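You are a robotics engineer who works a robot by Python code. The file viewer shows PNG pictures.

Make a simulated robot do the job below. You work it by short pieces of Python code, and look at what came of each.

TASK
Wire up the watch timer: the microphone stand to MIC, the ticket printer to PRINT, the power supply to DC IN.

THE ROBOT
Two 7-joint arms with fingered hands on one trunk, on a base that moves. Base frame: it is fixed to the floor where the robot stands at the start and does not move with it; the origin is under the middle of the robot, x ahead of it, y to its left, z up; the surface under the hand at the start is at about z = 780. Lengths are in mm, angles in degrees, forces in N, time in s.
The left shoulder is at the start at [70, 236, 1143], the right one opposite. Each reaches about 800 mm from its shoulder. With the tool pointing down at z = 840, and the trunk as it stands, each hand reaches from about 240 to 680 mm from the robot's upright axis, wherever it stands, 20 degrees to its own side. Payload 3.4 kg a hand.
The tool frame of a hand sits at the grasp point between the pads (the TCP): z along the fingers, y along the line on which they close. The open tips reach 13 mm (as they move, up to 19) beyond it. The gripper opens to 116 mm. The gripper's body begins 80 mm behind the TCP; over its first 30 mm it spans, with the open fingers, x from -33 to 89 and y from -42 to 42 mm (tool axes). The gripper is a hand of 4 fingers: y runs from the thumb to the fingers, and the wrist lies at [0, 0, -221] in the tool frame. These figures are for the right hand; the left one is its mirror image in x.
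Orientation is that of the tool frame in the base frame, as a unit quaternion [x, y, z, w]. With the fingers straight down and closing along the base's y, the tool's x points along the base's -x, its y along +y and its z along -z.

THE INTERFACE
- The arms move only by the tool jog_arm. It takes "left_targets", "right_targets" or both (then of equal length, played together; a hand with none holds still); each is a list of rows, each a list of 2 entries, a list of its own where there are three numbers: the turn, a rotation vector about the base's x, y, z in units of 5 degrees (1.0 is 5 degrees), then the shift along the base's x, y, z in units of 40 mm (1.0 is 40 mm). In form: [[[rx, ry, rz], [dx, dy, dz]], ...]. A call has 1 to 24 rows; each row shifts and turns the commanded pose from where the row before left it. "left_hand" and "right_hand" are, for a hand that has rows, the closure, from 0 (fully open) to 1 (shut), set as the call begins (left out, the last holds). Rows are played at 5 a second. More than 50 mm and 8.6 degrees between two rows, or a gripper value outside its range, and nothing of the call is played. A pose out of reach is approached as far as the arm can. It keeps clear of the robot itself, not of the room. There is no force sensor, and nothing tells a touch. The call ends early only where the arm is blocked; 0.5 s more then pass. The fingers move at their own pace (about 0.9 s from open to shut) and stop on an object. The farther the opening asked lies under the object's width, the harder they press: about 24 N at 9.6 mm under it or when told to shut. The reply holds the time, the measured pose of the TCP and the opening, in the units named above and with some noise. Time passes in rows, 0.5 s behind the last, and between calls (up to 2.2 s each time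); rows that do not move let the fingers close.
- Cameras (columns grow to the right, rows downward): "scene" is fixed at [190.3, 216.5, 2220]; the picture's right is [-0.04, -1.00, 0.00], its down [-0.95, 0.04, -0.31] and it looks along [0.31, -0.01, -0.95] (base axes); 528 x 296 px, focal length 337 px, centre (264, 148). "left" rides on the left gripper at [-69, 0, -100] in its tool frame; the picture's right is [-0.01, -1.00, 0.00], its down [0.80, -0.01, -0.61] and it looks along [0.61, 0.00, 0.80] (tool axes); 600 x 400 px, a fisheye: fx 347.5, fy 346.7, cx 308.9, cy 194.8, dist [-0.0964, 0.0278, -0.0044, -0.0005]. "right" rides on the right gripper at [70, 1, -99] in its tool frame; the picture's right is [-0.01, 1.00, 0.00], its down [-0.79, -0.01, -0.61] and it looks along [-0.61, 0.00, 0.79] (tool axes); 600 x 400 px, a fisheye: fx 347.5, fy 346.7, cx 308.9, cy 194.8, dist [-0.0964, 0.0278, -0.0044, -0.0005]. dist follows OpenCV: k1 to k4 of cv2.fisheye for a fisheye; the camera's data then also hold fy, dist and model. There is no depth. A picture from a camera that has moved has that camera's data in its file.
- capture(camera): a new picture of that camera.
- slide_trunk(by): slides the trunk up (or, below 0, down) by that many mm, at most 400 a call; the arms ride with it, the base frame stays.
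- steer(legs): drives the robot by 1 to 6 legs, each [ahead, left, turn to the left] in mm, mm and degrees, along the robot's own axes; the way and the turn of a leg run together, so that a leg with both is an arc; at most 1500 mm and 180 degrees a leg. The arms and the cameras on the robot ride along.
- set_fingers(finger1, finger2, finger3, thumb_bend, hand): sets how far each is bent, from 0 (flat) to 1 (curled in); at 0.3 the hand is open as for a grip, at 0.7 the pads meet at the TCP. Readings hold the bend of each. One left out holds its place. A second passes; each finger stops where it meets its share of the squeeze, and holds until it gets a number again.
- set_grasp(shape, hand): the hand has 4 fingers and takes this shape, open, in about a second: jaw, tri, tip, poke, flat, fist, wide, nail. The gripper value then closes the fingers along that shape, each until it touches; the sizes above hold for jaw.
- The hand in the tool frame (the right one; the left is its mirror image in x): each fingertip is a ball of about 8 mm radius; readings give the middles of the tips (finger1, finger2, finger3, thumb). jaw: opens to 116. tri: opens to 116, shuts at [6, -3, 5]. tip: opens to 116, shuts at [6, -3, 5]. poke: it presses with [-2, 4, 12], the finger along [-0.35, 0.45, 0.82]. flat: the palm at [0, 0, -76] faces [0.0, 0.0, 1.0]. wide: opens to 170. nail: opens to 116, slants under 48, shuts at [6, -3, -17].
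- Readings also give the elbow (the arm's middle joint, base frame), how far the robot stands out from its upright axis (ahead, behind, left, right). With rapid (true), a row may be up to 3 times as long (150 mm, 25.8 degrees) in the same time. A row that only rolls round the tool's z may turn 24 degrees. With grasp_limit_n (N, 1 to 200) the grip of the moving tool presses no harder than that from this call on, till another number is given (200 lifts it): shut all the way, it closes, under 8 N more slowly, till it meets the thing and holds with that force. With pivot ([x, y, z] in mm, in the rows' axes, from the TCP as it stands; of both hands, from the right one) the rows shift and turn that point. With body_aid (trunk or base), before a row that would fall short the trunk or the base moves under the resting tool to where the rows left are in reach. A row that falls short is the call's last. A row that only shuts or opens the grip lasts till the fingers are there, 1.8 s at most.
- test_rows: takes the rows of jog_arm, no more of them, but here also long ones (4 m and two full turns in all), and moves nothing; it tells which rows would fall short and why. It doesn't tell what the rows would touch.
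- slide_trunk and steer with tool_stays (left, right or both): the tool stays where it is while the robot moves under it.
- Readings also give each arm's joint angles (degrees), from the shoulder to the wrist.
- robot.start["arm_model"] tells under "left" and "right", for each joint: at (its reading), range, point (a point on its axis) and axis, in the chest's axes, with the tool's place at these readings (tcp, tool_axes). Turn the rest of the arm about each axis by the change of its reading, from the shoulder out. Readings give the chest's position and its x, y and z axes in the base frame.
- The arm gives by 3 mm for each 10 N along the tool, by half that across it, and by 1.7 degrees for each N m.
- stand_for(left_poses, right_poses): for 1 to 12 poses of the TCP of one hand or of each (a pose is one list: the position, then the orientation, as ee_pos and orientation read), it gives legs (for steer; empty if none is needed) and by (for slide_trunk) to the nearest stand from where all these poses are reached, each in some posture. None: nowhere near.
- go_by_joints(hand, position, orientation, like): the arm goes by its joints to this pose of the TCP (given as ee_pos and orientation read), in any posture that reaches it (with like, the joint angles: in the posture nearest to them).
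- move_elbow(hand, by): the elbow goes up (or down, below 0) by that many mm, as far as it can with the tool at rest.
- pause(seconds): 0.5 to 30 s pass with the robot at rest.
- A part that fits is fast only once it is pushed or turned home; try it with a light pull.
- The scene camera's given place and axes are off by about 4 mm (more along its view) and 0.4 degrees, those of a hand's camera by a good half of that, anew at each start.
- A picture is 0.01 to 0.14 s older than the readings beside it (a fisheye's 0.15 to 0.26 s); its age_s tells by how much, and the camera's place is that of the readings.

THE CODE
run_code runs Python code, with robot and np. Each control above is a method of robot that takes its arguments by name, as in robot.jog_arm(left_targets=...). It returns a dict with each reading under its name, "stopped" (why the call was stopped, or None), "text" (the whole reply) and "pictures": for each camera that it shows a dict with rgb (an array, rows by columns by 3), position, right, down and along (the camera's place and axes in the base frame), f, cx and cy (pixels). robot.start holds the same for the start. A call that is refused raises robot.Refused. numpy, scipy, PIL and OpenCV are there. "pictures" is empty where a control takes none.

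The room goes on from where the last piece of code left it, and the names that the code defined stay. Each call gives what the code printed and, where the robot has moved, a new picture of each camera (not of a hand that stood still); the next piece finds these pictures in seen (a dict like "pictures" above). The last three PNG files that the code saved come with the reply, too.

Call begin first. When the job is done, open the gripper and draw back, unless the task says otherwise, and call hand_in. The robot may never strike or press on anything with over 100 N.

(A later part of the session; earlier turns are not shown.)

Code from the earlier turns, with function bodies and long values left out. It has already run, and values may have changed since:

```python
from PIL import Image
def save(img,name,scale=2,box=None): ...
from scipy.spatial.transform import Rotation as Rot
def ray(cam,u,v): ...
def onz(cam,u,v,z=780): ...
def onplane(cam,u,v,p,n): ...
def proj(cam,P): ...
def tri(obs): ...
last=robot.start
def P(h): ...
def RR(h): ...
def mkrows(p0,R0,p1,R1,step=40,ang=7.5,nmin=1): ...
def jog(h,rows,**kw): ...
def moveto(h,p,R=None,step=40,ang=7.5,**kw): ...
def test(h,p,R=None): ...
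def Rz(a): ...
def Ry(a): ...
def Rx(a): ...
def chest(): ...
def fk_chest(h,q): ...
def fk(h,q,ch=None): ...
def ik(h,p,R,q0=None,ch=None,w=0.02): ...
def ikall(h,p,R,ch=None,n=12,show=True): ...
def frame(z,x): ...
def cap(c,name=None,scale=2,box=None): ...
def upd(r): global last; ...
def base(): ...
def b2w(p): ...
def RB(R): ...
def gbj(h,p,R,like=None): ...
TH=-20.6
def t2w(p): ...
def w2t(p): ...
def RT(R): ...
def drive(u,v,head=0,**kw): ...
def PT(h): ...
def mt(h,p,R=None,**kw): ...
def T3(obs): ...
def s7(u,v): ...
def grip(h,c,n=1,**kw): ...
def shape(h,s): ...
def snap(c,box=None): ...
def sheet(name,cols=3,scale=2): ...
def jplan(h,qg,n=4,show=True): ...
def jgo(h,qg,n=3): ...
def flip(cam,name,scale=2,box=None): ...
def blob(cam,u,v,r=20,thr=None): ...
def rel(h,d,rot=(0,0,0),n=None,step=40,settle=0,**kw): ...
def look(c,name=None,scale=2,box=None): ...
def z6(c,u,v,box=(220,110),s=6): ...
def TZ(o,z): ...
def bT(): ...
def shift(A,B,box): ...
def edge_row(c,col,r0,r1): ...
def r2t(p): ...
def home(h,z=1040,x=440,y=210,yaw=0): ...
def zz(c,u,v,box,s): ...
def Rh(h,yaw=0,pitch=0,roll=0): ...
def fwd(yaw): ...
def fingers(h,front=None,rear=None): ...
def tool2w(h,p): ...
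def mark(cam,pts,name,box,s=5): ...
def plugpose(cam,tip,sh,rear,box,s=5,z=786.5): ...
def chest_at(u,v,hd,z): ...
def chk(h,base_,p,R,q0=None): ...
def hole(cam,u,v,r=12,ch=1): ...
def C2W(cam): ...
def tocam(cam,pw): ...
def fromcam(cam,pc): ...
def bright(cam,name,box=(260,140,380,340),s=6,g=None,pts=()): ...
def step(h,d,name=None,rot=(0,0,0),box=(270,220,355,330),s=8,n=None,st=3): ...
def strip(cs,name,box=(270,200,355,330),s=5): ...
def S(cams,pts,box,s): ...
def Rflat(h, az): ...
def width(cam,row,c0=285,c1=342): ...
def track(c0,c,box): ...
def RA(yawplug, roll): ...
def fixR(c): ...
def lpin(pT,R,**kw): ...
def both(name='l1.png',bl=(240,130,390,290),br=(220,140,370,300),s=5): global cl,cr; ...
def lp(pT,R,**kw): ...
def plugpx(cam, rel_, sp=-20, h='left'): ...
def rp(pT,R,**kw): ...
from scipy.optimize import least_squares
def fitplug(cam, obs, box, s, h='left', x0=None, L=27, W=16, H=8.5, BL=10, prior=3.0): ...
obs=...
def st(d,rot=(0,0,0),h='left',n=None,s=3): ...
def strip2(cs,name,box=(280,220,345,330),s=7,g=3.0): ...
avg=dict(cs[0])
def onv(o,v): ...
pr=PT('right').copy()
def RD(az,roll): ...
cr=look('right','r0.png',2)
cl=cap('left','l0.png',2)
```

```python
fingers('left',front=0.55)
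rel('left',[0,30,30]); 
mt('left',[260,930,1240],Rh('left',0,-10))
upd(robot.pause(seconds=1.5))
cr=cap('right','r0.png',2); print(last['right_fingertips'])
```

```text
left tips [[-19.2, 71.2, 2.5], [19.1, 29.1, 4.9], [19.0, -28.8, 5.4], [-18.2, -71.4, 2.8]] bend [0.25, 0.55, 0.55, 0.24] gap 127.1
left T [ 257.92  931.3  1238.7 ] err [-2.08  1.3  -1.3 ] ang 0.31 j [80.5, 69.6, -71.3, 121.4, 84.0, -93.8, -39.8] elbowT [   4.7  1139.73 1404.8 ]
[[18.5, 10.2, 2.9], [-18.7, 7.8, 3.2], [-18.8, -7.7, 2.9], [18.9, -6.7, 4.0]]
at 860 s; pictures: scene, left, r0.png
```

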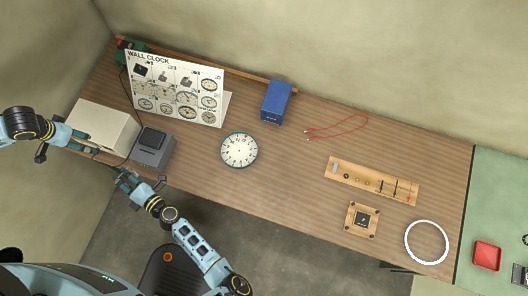

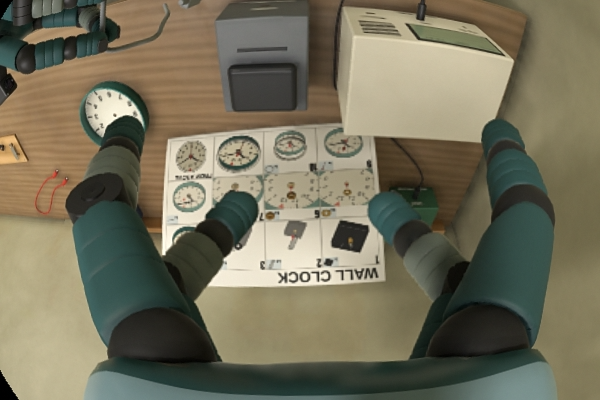

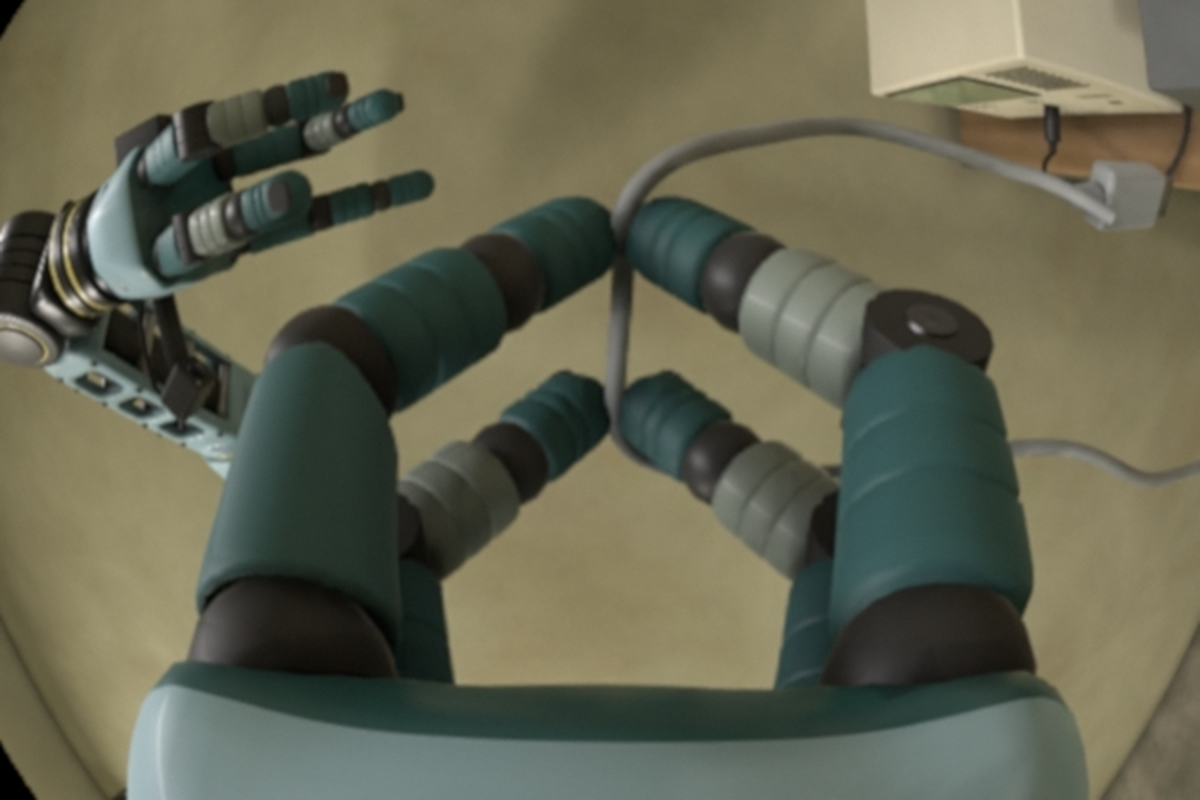

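```python
mt('right',[230,740,1400],RD(70,90),step=20)
mt('left',[240,960,1200],Rh('left',60,0))
mt('left',[200,930,1120],Rh('left',120,45))
mt('left',[170,860,1050],Rflat('left',-60))
upd(robot.pause(seconds=2))
cl=cap('left','l0.png',2)
```

```text
right T [ 229.77  740.17 1398.1 ] err [-0.23  0.17 -1.9 ] ang 0.25 j [98.7, 49.2, -102.4, 133.2, 150.3, 15.9, 120.9] elbowT [  87.34  236.02 1441.4 ]
left T [ 239.88  959.13 1198.9 ] err [-0.12 -0.87 -1.1 ] ang 0.4 j [74.9, 71.3, -72.4, 116.0, 87.0, -95.2, 13.9] elbowT [  -0.38 1144.98 1399.4 ]
left T [ 199.92  931.29 1121.1 ] err [-0.08  1.29  1.1 ] ang 0.1 j [54.8, 99.4, -85.2, 125.1, 122.6, -30.1, 24.8] elbowT [-125.22 1171.02 1425.6 ]
left T [ 185.37  902.64 1094.3 ] err [15.37 42.64 44.3 ] ang 27.69 j [87.4, 98.6, -130.4, 120.8, 164.9, -26.5, -26.1] elbowT [-133.89 1168.51 1385.4 ]
at 874 s; pictures: scene, right, left, l0.png
```

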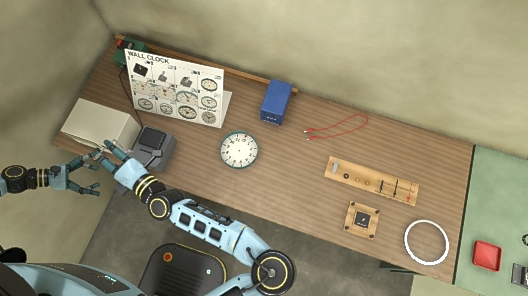

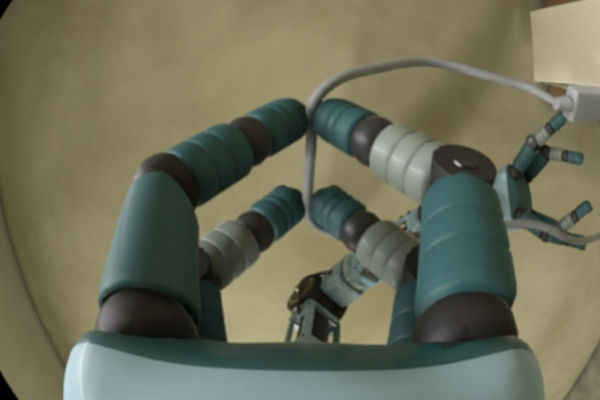

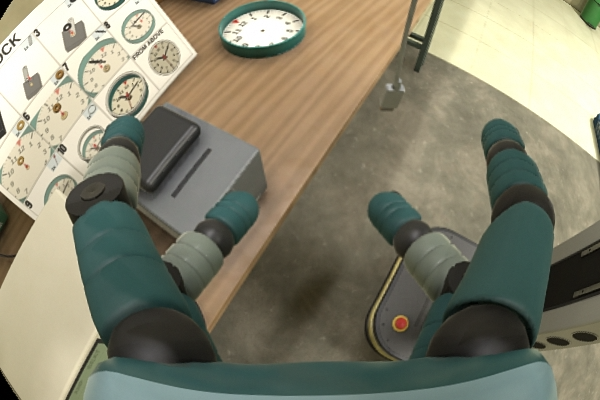

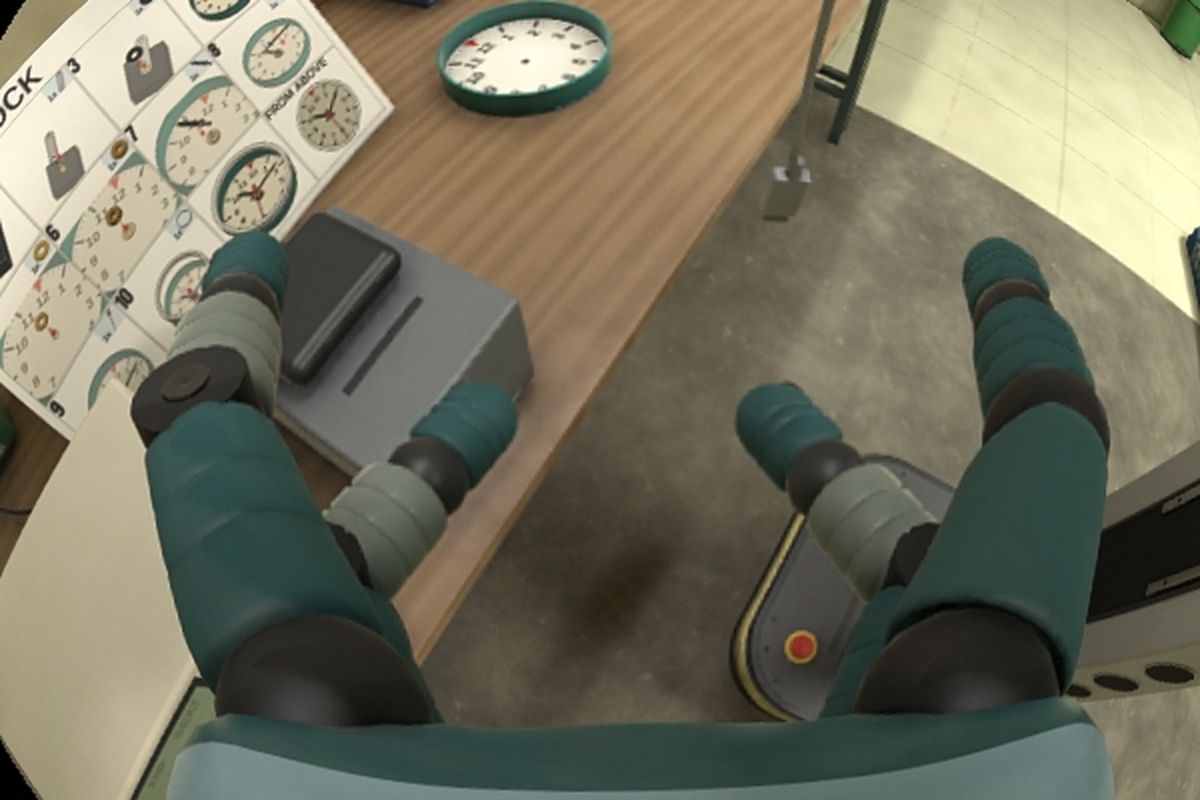

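```python
print(bT(),last['chest position'],PT('right'))
p0=w2t(np.array(cl['position'])); p1=w2t(onz(cl,395,97,700))
for z in (1040,1020,1000,980,960): t=(z-p0[2])/(p1[2]-p0[2]); print(z,p0+t*(p1-p0),np.linalg.norm(t*(p1-p0)))
ch=chest_at(-183,660,0,last['chest position'][2])
for az in (-90,-70,-45,-20,0):
    print('az',az)
    for q,e,mg in ikall('left',t2w([205,745,1020]),RT(Rflat('left',az)),ch,n=14,show=False)[:3]:
        print('  ',q.round(),round(mg),w2t(fk('left',q,ch)[2][3]).round())
```

```text
[-182.69  659.7     0.2 ] [65.5, 680.6, 1403.9] [ 229.98  740.46 1399.4 ]
1040 [ 183.38  802.31 1040.  ] 221.93405091702203
1020 [ 186.41  783.43 1020.  ] 249.60662584433152
1000 [ 189.44  764.54 1000.  ] 277.27920077164094
980 [192.47 745.66 980.  ] 304.9517756989504
960 [195.5  726.78 960.  ] 332.6243506262599
az -90
   [ 41.  45. -91.  70.   1.  65. 129.] 43 [  23. 1070. 1241.]
   [  9.  31. -32.  70. 131. -75. -25.] 33 [ -55. 1024. 1168.]
   [  61.   40. -127.   70. -151.  -69.  -66.] 13 [  73. 1054. 1280.]
az -70
   [ 26.  53. -82.  87.  16.  46. 112.] 57 [ -28. 1098. 1238.]
   [  49.   51. -114.   87. -139.  -53.  -83.] 25 [  23. 1092. 1270.]
   [ -4.  39. -35.  87. 149. -49. -37.] 15 [-107. 1058. 1181.]
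az -45
   [  18.   53.  -84.   99. -118.  -43. -115.] 45 [ -54. 1099. 1228.]
   [  3.  51. -65.  99.  48.  36.  73.] 45 [ -93. 1092. 1212.]
az -20
   [  1.  42. -71. 102.  83.  54.  34.] 42 [-103. 1059. 1182.]
   [-33.  13. -23. 102.  16.  24.  73.] 33 [-241.  946. 1164.]
   [ -11.   37.  -56.  102. -107.  -45. -143.] 29 [-145. 1043. 1173.]
az 0
   [-18.  20. -50.  97.  74.  56.  23.] 43 [-181.  968. 1146.]
   [  3.  30. -76.  97.  94.  75.  21.] 40 [ -97. 1007. 1153.]
   [ -15.   22.  -55.   97. -101.  -60. -158.] 14 [-165.  979. 1146.]
at 874 s; pictures: none, as the robot has not moved
```

```python
qg,e,mg=ik('left',t2w([150,870,1040]),RT(Rflat('left',-70)),np.array([26,53,-82,87,16,46,112.]),ch); print(qg,e,mg)
q0=np.array(last['left_joint angles'])
for t in np.linspace(0,1,9):
    qq=q0*(1-t)+qg*t; o=fk('left',qq,ch); print(round(t,2),w2t(o[0]).round(),'elbow',w2t(o[2][3]).round(),'wrist',w2t(o[2][5]).round())
```

```text
[ 13.77  70.93 -73.01  90.07  13.39  62.17 114.24] 0.0013994161257175164 52.83385656301088
0.0 [ 181.  903. 1096.] elbow [-136. 1171. 1386.] wrist [  83. 1073. 1198.]
0.12 [ 198.  952. 1043.] elbow [-120. 1172. 1389.] wrist [  90. 1081. 1187.]
0.25 [ 226.  995. 1018.] elbow [-104. 1171. 1386.] wrist [  97. 1086. 1173.]
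0.38 [ 258. 1016. 1015.] elbow [ -90. 1169. 1378.] wrist [ 103. 1087. 1156.]
0.5 [ 282. 1010. 1026.] elbow [ -79. 1167. 1366.] wrist [ 106. 1087. 1137.]
0.62 [ 287.  982. 1040.] elbow [ -72. 1163. 1350.] wrist [ 105. 1084. 1115.]
0.75 [ 267.  941. 1049.] elbow [ -69. 1158. 1332.] wrist [ 101. 1082. 1091.]
0.88 [ 220.  900. 1050.] elbow [ -72. 1153. 1313.] wrist [  90. 1079. 1066.]
1.0 [ 150.  870. 1040.] elbow [ -80. 1146. 1294.] wrist [  74. 1078. 1040.]
at 874 s; pictures: none, as the robot has not moved
```

```python
fingers('left',front=0.55,rear=0.55)
qg,e,mg=ik('left',t2w([150,870,1085]),RT(Rflat('left',-70)),qg,ch)
jgo('left',qg,3)
mt('left',[160,835,1010],Rflat('left',-70))
cl=look('left','l0.png',2)
```

```text
left tips [[-18.8, 42.7, 8.7], [19.1, 29.1, 4.9], [19.0, -29.8, 4.9], [-17.5, -29.9, 5.1]] bend [0.46, 0.55, 0.55, 0.55] gap 57.0
left at [ 578.7  855.4 1026.5] err [ 0.27 -0.29  1.3 ] ang 0.25 j [67.5, 92.6, -114.9, 114.6, 121.6, 1.6, 14.3] elbow [310.4, 1133.8, 1387.5]
left at [ 598.   809.1 1069.3] err [ 0.54 -0.21  0.95] ang 0.28 j [62.9, 87.3, -115.0, 109.6, 66.4, 30.6, 68.0] elbow [330.0, 1123.8, 1365.4]
left at [ 448.   755.5 1084.3] err [-2.06 -6.36  0.07] ang 0.86 j [31.7, 80.7, -90.4, 103.1, 19.9, 59.4, 112.6] elbow [336.8, 1112.1, 1329.1]
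left T [ 159.97  841.17 1009.6 ] err [-0.03  6.17 -0.4 ] ang 0.49 j [12.6, 64.0, -71.4, 86.2, 10.7, 59.4, 113.7] elbowT [ -72.85 1129.17 1261.4 ]
at 884 s; pictures: scene, left, l0.png
```

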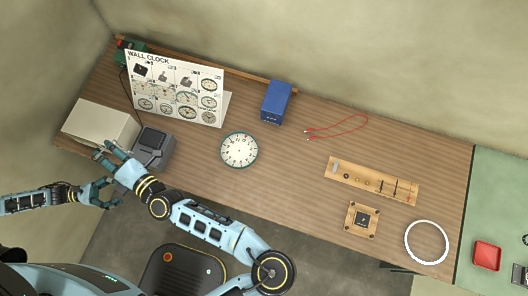

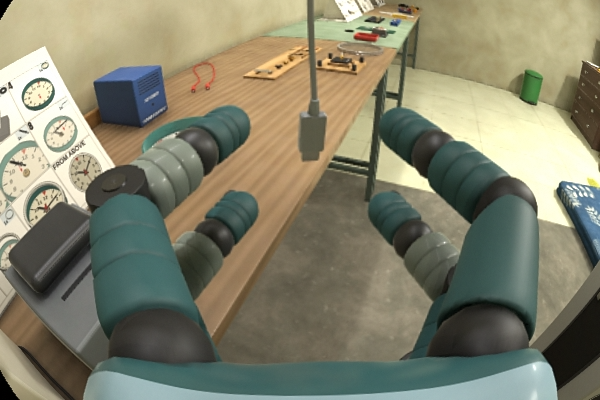

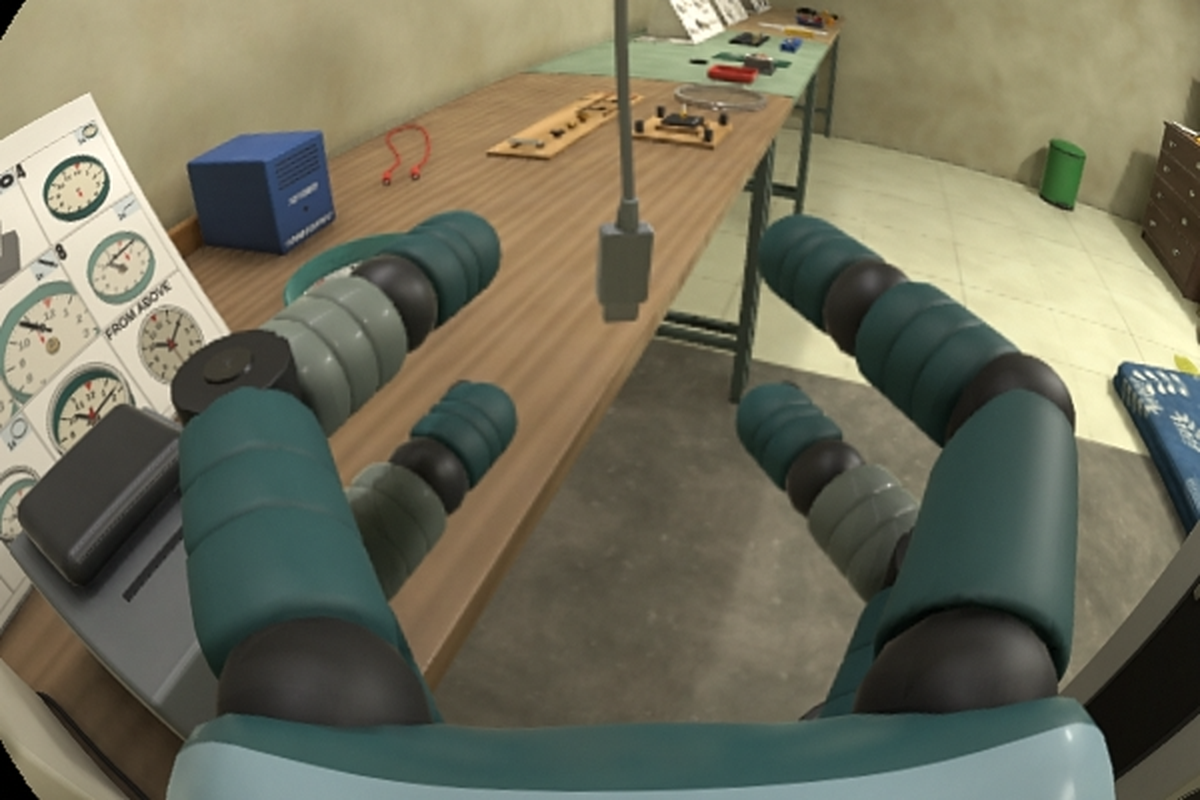

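```python
print(PT('left'),last['stopped'])
cs=[look('left') for i in range(4)]
mt('left',[195,830,1010],Rflat('left',-70)); a=look('left')
mt('left',[140,815,1010],Rflat('left',-70)); b=look('left')
strip(cs,'l1.png',(285,80,340,175),6)
Image.fromarray(np.hstack([bright(a,None,(310,70,410,190),6),bright(b,None,(230,70,330,190),6)])).save('l2.png')
```

```text
[ 159.94  841.26 1009.7 ] None
left T [ 196.53  830.02 1009.7 ] err [ 1.53  0.02 -0.3 ] ang 0.34 j [17.5, 58.1, -71.6, 79.6, 7.9, 59.2, 118.6] elbowT [ -54.19 1116.2  1255.4 ]
left T [ 139.07  815.47 1012.  ] err [-0.93  0.47  2.  ] ang 0.26 j [9.5, 61.6, -71.4, 87.9, 10.8, 56.5, 109.8] elbowT [ -78.85 1123.82 1265.3 ]
at 891 s; pictures: scene, left, l1.png, l2.png
```

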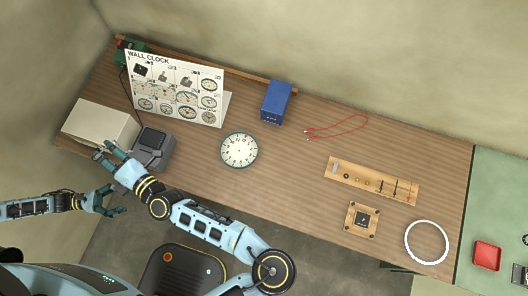

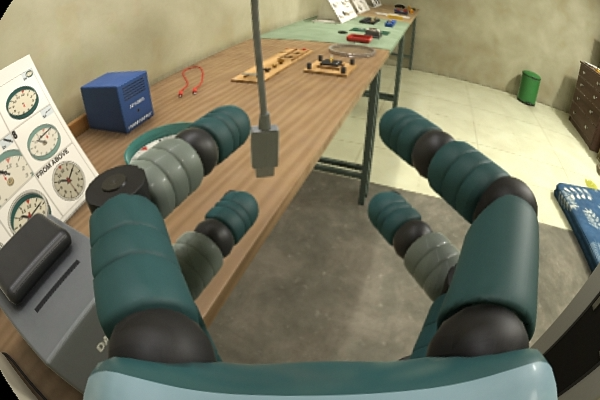

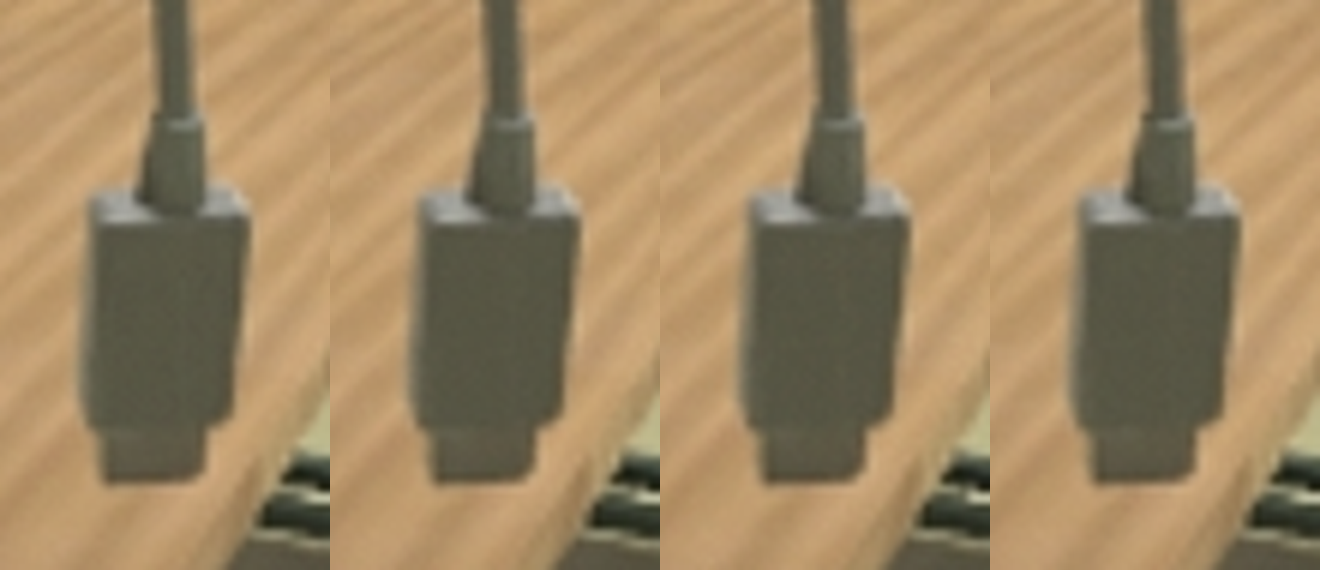

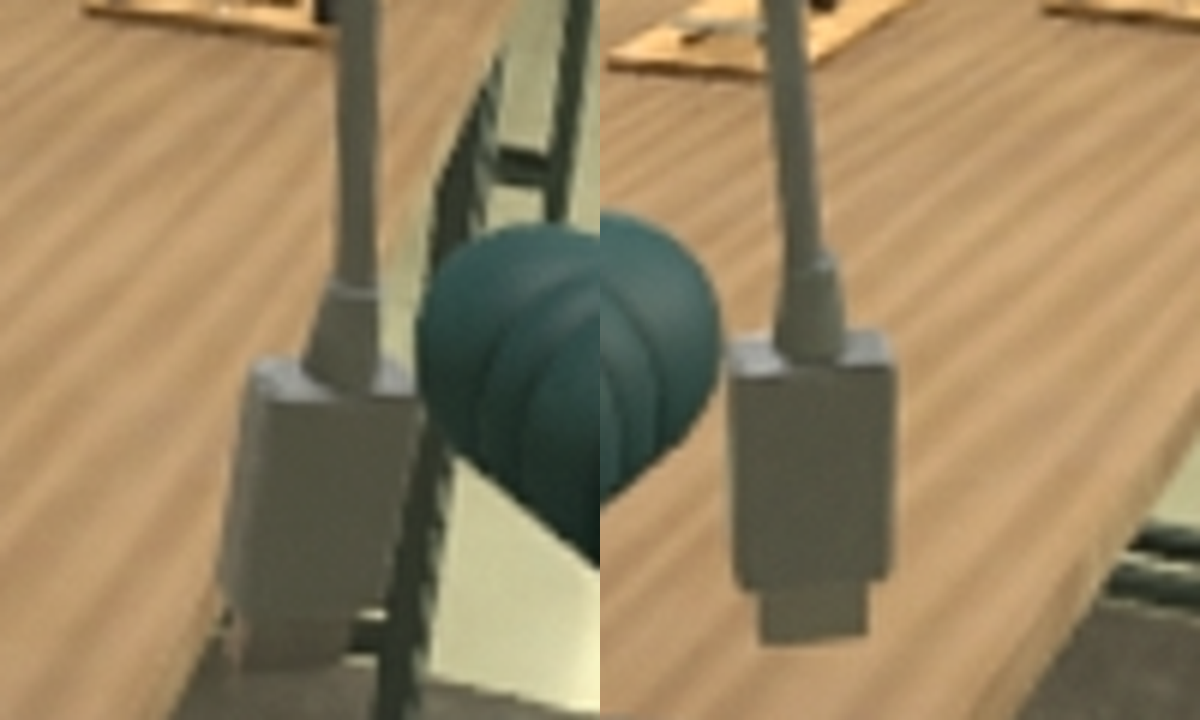

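```python
MP={'rl':(-27,-7.4,3.95),'rr':(-27,7.4,3.95),'sl':(0,-7.4,3.95),'sr':(0,7.4,3.95),'tl':(10,-5.6,1.7),'tr':(10,5.6,1.7),'rb':(-27,0,-3.95)}
def fitmulti(views,p0,R0):
    def f(x):
        R=Rot.from_rotvec(np.radians(x[3:6]))*R0; r=[]
        for cam,obs,box,s in views:
            for k,p in obs.items():
                q=proj(cam,t2w(x[:3]+R.apply(MP[k]))); _,u,v=zz(cam,*p,box,s); r+=[q[0]-u,q[1]-v]
        return r
    o=least_squares(f,np.r_[p0,0,0,0]); R=Rot.from_rotvec(np.radians(o.x[3:6]))*R0
    print('shoulder',o.x[:3].round(1),'axes x',R.as_matrix()[:,0].round(3),'y',R.as_matrix()[:,1].round(3),'z',R.as_matrix()[:,2].round(3),'rms',np.sqrt(np.mean(o.fun**2)).round(2))
    return o.x[:3],R
FL=Rot.from_matrix(np.diag([1,-1,-1]))  # plug frame = left tool frame * FL
ps,Rp=fitmulti([(cs[0],dict(rl=(100,222),rr=(248,216),sl=(92,428),sr=(230,418),tl=(107,484),tr=(203,480),rb=(165,188)),(285,80),6),
 (a,dict(rl=(270,403),rr=(415,398),sl=(238,618),sr=(378,612),tl=(243,670),tr=(345,662),rb=(322,362)),(310,70),6),
 (b,dict(rl=(132,378),rr=(294,364),sl=(140,587),sr=(286,578),tl=(163,644),tr=(265,636),rb=(207,335)),(230,70),6)],[193,745,975],Rflat('left',-70)*FL)
Rg=Rp*FL; z=Rg.as_matrix()[:,2]; print('az',np.degrees(np.arctan2(z[1],z[0])),'elev',np.degrees(np.arcsin(z[2])))
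print('pinch target',ps+Rp.apply([-21,0,0]))
```

```text
shoulder [196.7 742.9 961.6] axes x [ 0.08 -0.1  -0.99] y [-0.88 -0.48 -0.02] z [-0.47  0.87 -0.12] rms 0.78
az -61.48458690100334 elev 6.953038570112754
pinch target [195.02 744.87 982.48]
at 891 s; pictures: none, as the robot has not moved
```

```python
best=None
for ya in (60,130):
  best=None
  for yb in range(-100,260,3):
    xb=np.interp(yb,[-100,0,255],[176,187,208])
    p,e=T3([zz(a,np.interp(ya,[0,280],[358,355]),ya,(310,70),6),zz(b,xb,yb,(230,70),6)])
    if best is None or max(e)<best[0]: best=(max(e),p)
  print(best, Rp.inv().apply(best[1]-ps).round(1))
Rg2=Rg*Ry(-4.5)
print(Rg2.as_matrix().round(2), Rg.as_matrix().round(2))
tgt=ps+Rp.apply([-21,0,0])
def lg(pT,R,off=(19,-2.7,3.2),back=0,**kw): return mt('left',np.array(pT)-R.apply(np.array(off)+[0,0,back]),R,**kw)
print('cable in tool',Rg2.inv().apply(best[1]-tgt)+[19,0,3.2])
```

```text
(0.1, array([ 195.52,  743.5 , 1020.68])) [-58.7  -0.6  -6.1]
(0.0, array([ 195.01,  743.97, 1013.77])) [-52.   -0.3  -4.6]
[[ 0.11  0.88  0.47]
 [-0.16  0.48 -0.86]
 [-0.98  0.02  0.2 ]] [[ 0.08  0.88  0.47]
 [-0.1   0.48 -0.87]
 [-0.99  0.02  0.12]]
cable in tool [-11.51   0.26  10.18]
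at 891 s; pictures: none, as the robot has not moved
```

```python
Rg2=Rg*Ry(8)
cab=np.array([195.5,743.5,1020.7]); print('cable in tool',Rg2.inv().apply(cab-tgt)+[19,0,3.2])
lg(tgt,Rg2,back=55,step=20,ang=5)
lg(tgt,Rg2,back=22,step=12); a=look('left')
bright(a,'l1.png',(240,60,390,280),4,pts=[t2w(ps),t2w(tgt),t2w(cab)])
```

```text
cable in tool [-19.23   0.63   3.93]
left T [ 168.85  797.07 1000.1 ] err [-0.39  0.38 -2.5 ] ang 0.51 j [6.1, 56.7, -67.2, 88.0, 17.9, 49.3, 102.8] elbowT [ -86.08 1110.95 1243.1 ]
left T [ 184.11  766.7  1001.4 ] err [-0.97 -1.05 -0.6 ] ang 0.33 j [8.6, 53.2, -67.6, 88.7, 16.9, 44.1, 103.2] elbowT [ -75.08 1102.15 1234.4 ]
at 897 s; pictures: scene, left, l1.png
```

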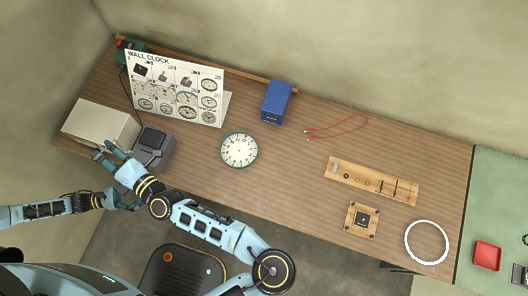

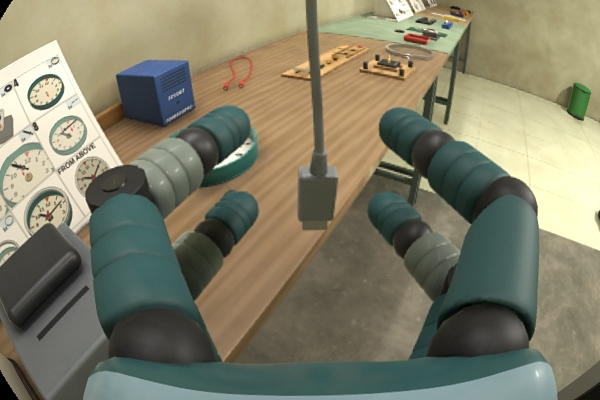

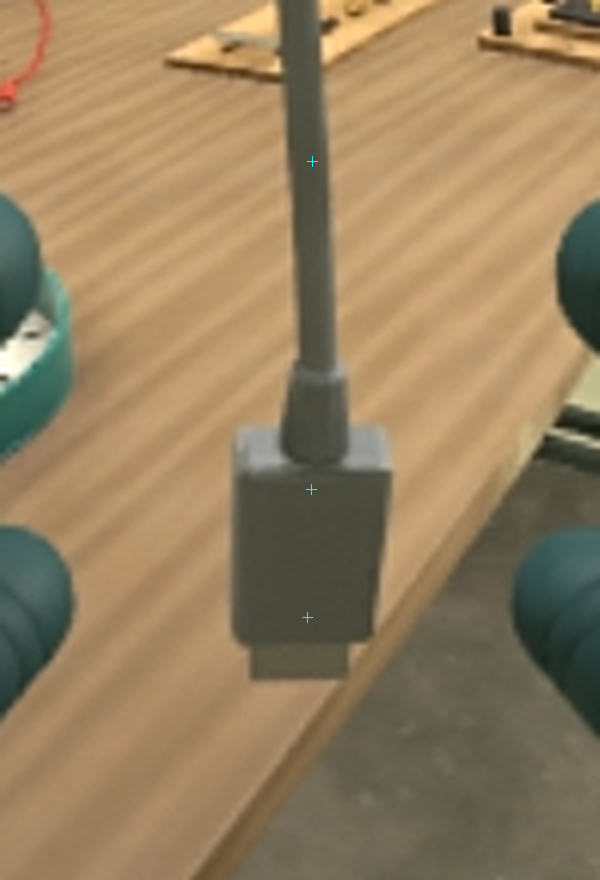

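```python
va=(a,dict(rl=(243,472),rr=(390,468),sl=(238,643),sr=(371,641),tl=(252,680),tr=(346,678),rb=(310,427)),(240,60),4)
lg(tgt,Rg2,back=0,step=6)
fingers('left',front=0.62,rear=0.64)
b2=look('left'); print('tgt in tool',RT(Rg2).inv().apply(t2w(tgt)-P('left')))
bright(b2,'l1.png',(255,80,375,280),5,pts=[t2w(ps),t2w(tgt),t2w(cab)])
```

```text
left T [ 196.17  749.97 1002.  ] err [0.53 1.51 0.4 ] ang 0.3 j [10.4, 50.0, -68.0, 86.9, 16.2, 42.8, 103.9] elbowT [ -64.96 1088.87 1224.7 ]
left tips [[-18.1, 17.3, 4.8], [19.0, 19.7, 4.6], [19.3, -19.7, 4.3], [-18.5, -16.4, 3.4]] bend [0.64, 0.62, 0.62, 0.64] gap 18.2
tgt in tool [19.66 -3.86  3.99]
at 900 s; pictures: scene, left, l1.png
```

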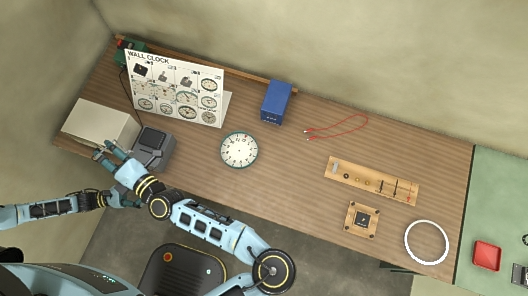

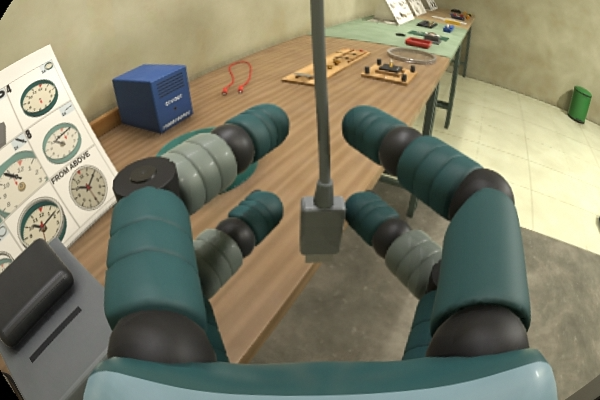

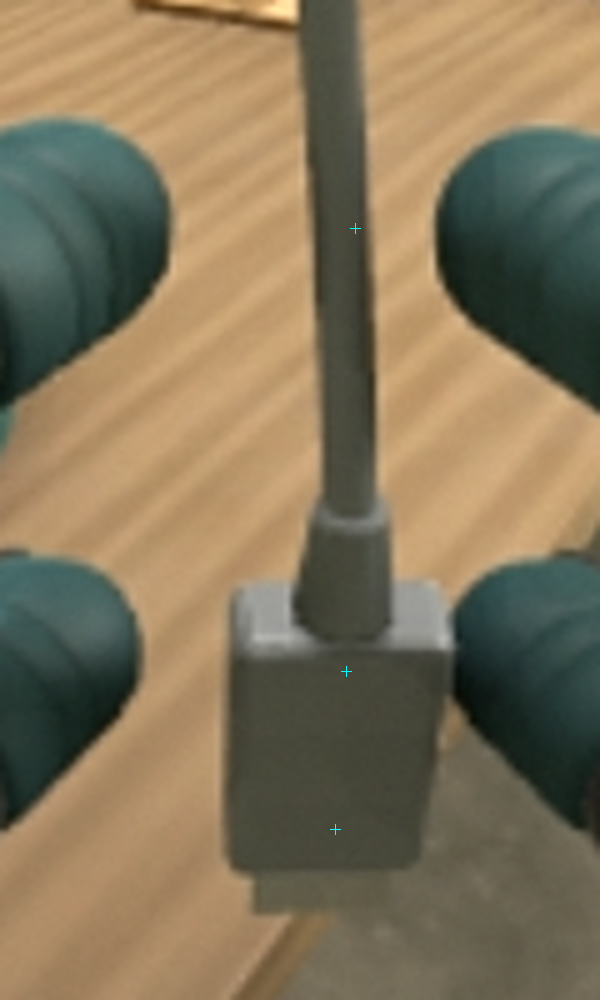

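```python
rel('left',Rg2.apply([0,-2.9,0]),step=3,settle=1)
a=look('left')
fingers('left',front=0.70)
b=look('left')
fingers('left',rear=0.74)
c=look('left')
strip([a,b,c],'l1.png',(265,80,365,280),4)
```

```text
left tips [[-18.1, 17.3, 4.8], [19.4, 15.1, 7.3], [18.0, -14.5, 6.9], [-18.5, -16.4, 3.4]] bend [0.64, 0.65, 0.65, 0.64] gap 18.1
left tips [[-19.2, 10.6, 4.4], [19.4, 15.1, 7.3], [18.0, -14.5, 6.9], [-18.0, -7.3, 4.3]] bend [0.69, 0.65, 0.65, 0.71] gap 2.3
at 903 s; pictures: scene, left, l1.png
```

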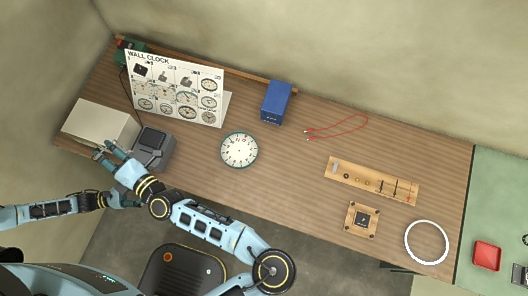

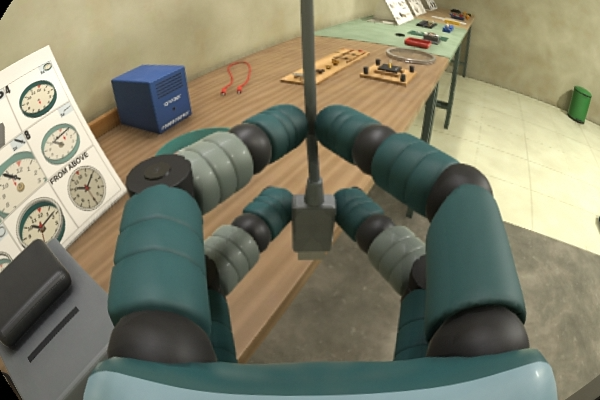

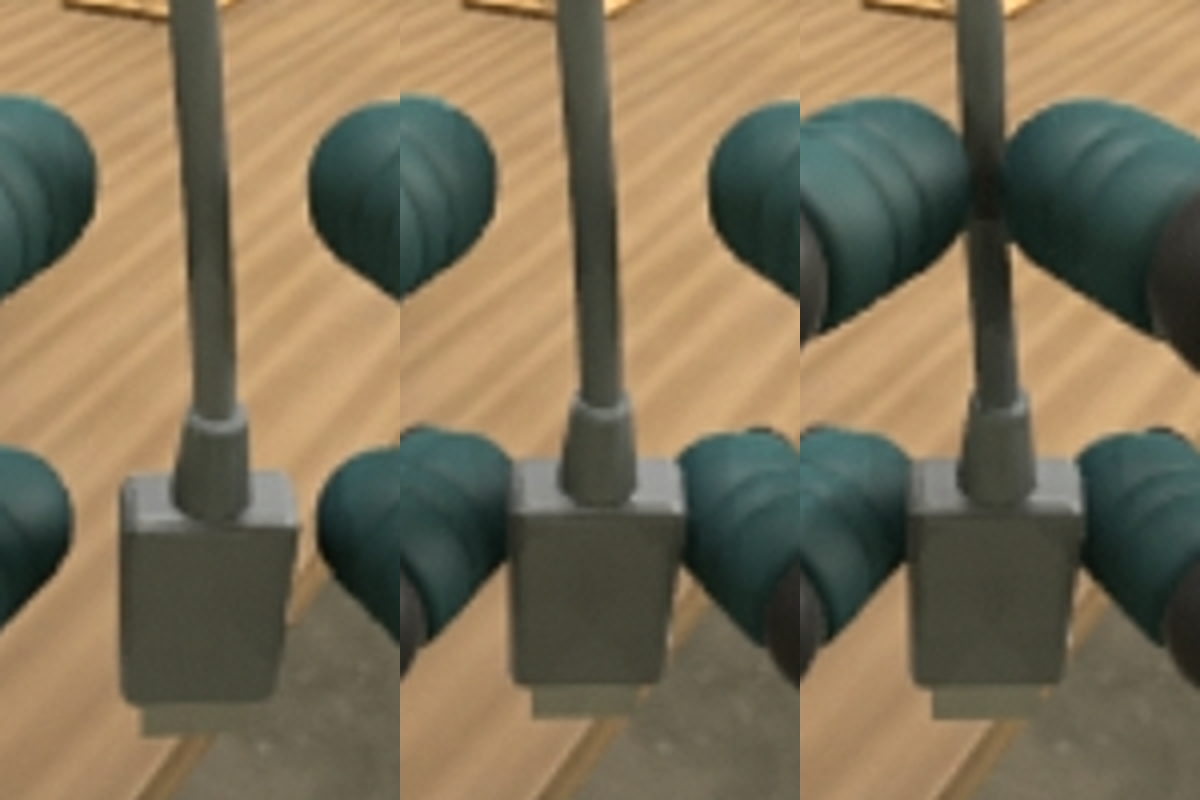

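```python
L1ref=c
mt('right',[225,640,1230],RD(70,90),step=25)
print(last['chest position'])
R1=Rh('left',0,-8)
qg,e,mg=ik('left',t2w(np.array([230,830,1070])-R1.apply([19,0,7])),RT(R1),np.array([57,50,-73,106,70,-88,-34.])); print(qg,e,mg)
q0=np.array(last['left_joint angles'])
for t in np.linspace(0,1,7):
    qq=q0*(1-t)+qg*t; o=fk('left',qq); M=(Rz(-TH)*o[1]).as_matrix(); print(round(t,2),w2t(o[0]).round(),'x',M[:,0].round(2),'z',M[:,2].round(2),'elbow',w2t(o[2][3]).round())
test('left',t2w(np.array([230,830,1070])-R1.apply([19,0,7])),RT(R1))
```

```text
right T [ 221.95  637.34 1230.3 ] err [-3.05 -2.66  0.3 ] ang 0.52 j [5.1, 52.7, -35.0, 125.5, 129.1, -22.0, 95.8] elbowT [ -70.19  216.02 1239.8 ]
[64.4, 680.4, 1412.7]
[ 68.11  54.46 -90.37 123.9   61.53 -79.68 -18.15] 0.003007631889104837 20.097204705586762
0.0 [ 192.  748. 1001.] x [ 0.02  0.02 -1.  ] z [ 0.48 -0.88 -0.01] elbow [ -69. 1089. 1221.]
0.17 [ 248.  736. 1003.] x [ 0.2   0.36 -0.91] z [ 0.53 -0.82 -0.21] elbow [ -40. 1092. 1233.]
0.33 [ 280.  731. 1008.] x [ 0.35  0.64 -0.68] z [ 0.54 -0.74 -0.41] elbow [ -13. 1094. 1249.]
0.5 [ 288.  736. 1014.] x [ 0.52  0.77 -0.37] z [ 0.49 -0.62 -0.61] elbow [  10. 1096. 1269.]
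0.67 [ 276.  752. 1025.] x [ 0.72  0.69 -0.06] z [ 0.39 -0.47 -0.79] elbow [  29. 1099. 1292.]
0.83 [ 247.  784. 1044.] x [0.9  0.41 0.14] z [ 0.26 -0.26 -0.93] elbow [  44. 1101. 1317.]
1.0 [ 210.  830. 1074.] x [0.99 0.   0.14] z [ 0.14 -0.   -0.99] elbow [  55. 1104. 1344.]
every row is in reach
left fingertips at the last pose, as now bent (base frame): [[467.0, 702.0, 1068.0], [500.0, 684.0, 1071.0], [511.0, 711.0, 1071.0], [473.0, 717.0, 1068.0]]
at 906 s; pictures: scene, right
```

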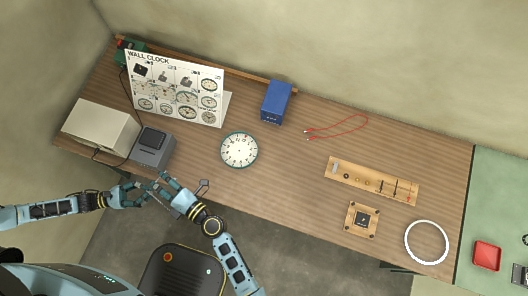

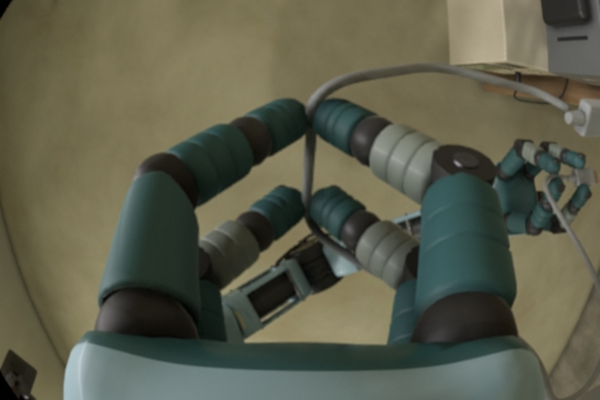

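```python
lp([230,830,1070],R1,step=20,ang=6)
mt('right',[195,630,1170],RD(70,90),step=25)
upd(robot.slide_trunk(by=-240)); print(PT('left'),PT('right'),last['chest position'])
cl=look('left','l0.png',2); cr=cap('right','r0.png',2); bright(cl,'l2.png',(280,170,345,280),9); print(last['left_fingertips'])
```

```text
left T [ 210.27  828.99 1073.7 ] err [ 0.06 -1.01 -0.59] ang 0.18 j [90.1, 51.6, -115.4, 124.2, -113.3, 67.4, 168.4] elbowT [  75.98 1096.44 1406.9 ]
right T [ 193.42  632.81 1169.9 ] err [-1.58  2.81 -0.1 ] ang 0.45 j [-9.9, 45.9, -29.4, 120.4, 131.4, -28.5, 79.7] elbowT [-119.12  233.63 1216.5 ]
[210.47 830.45 835.7 ] [193.41 632.28 931.5 ] [63.3, 679.5, 1182.1]
[[-19.2, 10.6, 4.4], [19.4, 15.1, 7.3], [18.0, -14.5, 6.9], [-18.0, -7.3, 4.3]]
at 919 s; pictures: scene, right, left, l0.png, r0.png, l2.png
```

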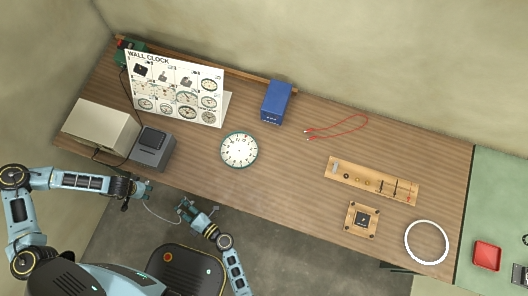

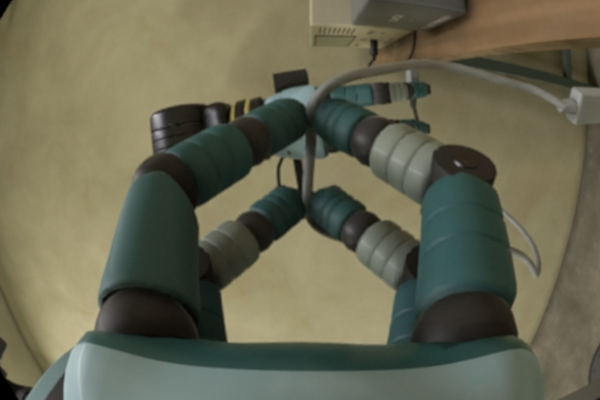

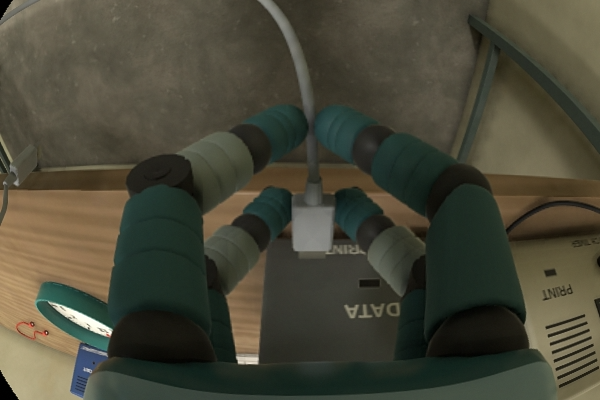

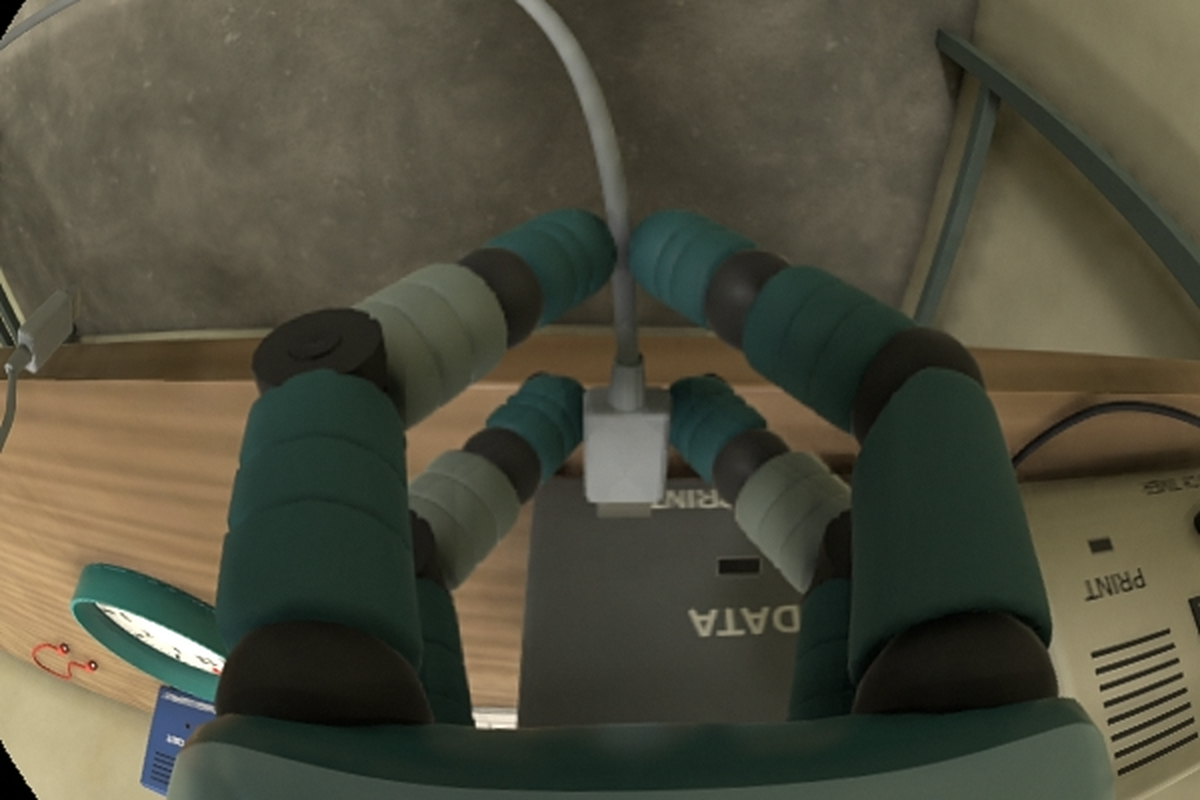

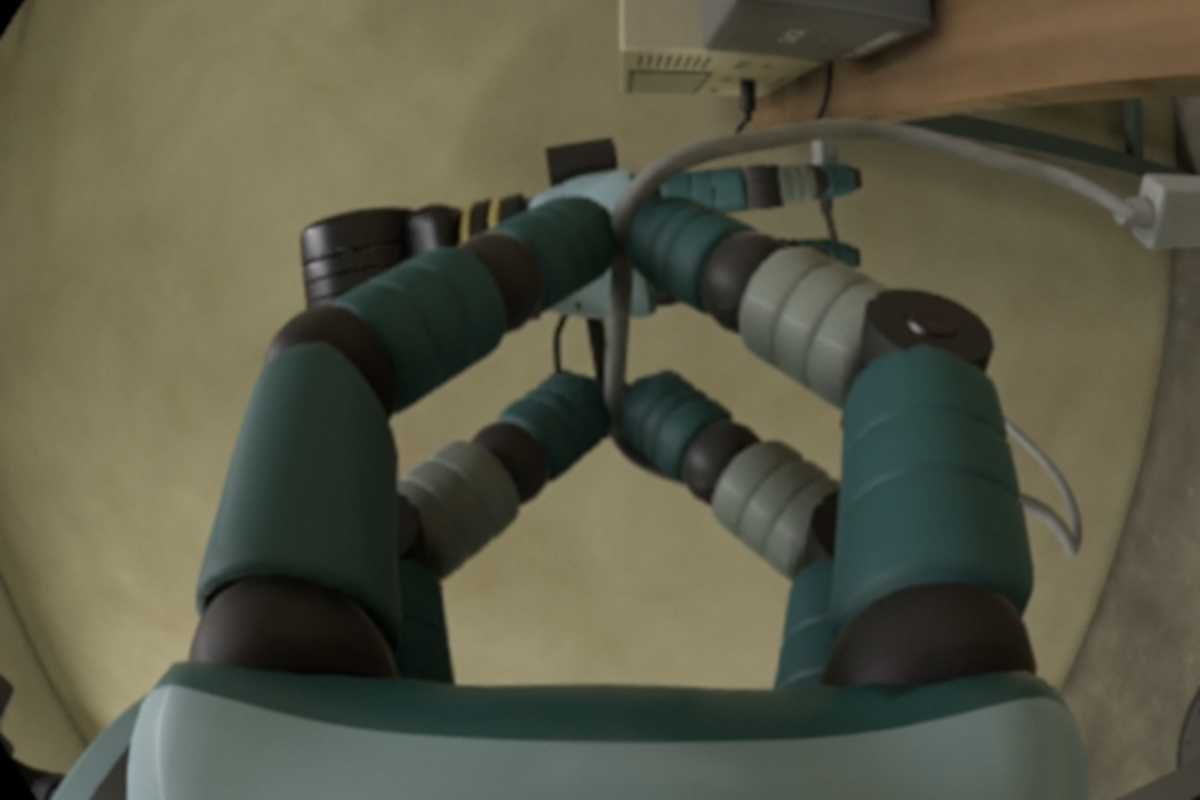

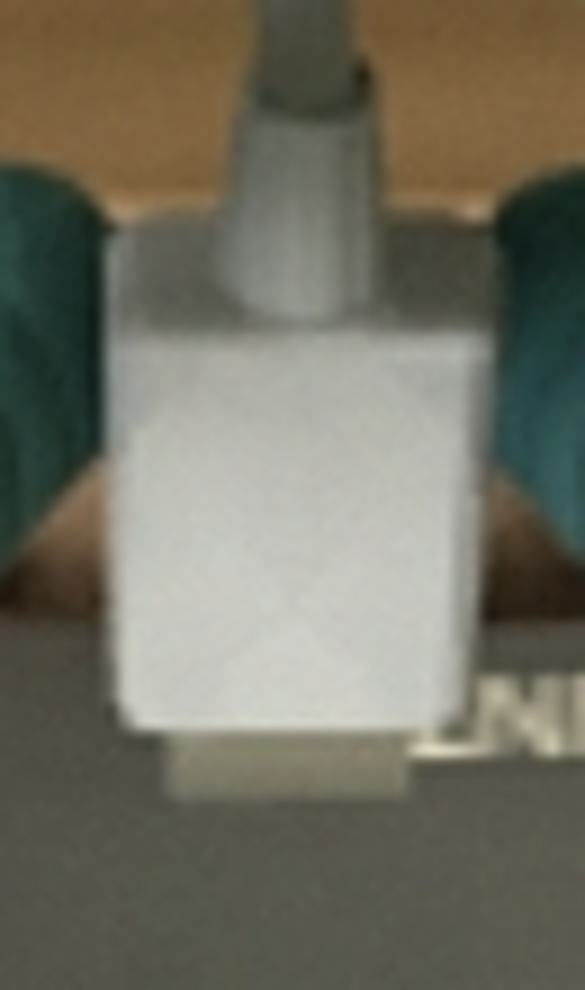

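```python
x,tip=fitplug(cl,dict(rl=(115,338),rr=(487,340),sl=(125,727),sr=(462,728),tl=(172,798),tr=(405,798),rb=(300,212)),(280,170,345,280),9,prior=30)
pin=w2t(tool2w('left',[19,0,7])); print(pin,tip-pin)
o_level=zz(avg,498,464,(273,243),14)
print(T3(obs+[o_level]), T3([o_level,(cl,369.3,283)]))
```

```text
shoulder [246.7 831.4 835.5] yaw,pitch(up+),roll 0.4 -0.9 0.0 tip [256.7 831.4 835.3] pinch in plug [-16.3  -0.8  -5.1] res [-0.   0.5  0.1  0.4  0.9  0.  -1.1  0.   0.2  0.1 -0.   0.2 -0.  -1.2 -0.2]
[230.29 830.46 831.18] [26.44  0.98  4.12]
(array([311.37, 868.66, 818.63]), [0.8, 1.2, 0.4, 0.9, 1.4, 0.7, 0.4]) (array([311.23, 868.09, 818.74]), [0.2, 0.2])
at 919 s; pictures: none, as the robot has not moved
```

```python
SK=np.array([311.3,868.5,818.7])
RL=Rh('left',0.3,-8.7,0)
lp([258,867.5,820],RL,step=12)
lp([270.5,867.5,819],RL,step=4)
c=look('left'); print(w2t(tool2w('left',[19,0,7])))
strip2([c],'l1.png',(280,220,345,310),10)
```

```text
left T [237.43 868.15 822.5 ] err [-0.73  0.75 -1.55] ang 0.6 j [89.2, 55.5, -116.0, 118.6, -113.2, 64.0, 159.7] elbowT [  64.29 1105.4  1166.8 ]
left T [249.63 866.11 822.  ] err [-1.03 -1.29 -1.05] ang 0.36 j [88.9, 54.3, -115.1, 115.8, -111.6, 63.4, 158.4] elbowT [  65.32 1102.37 1168.1 ]
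[269.23 866.12 818.01]
at 924 s; pictures: scene, left, l1.png
```

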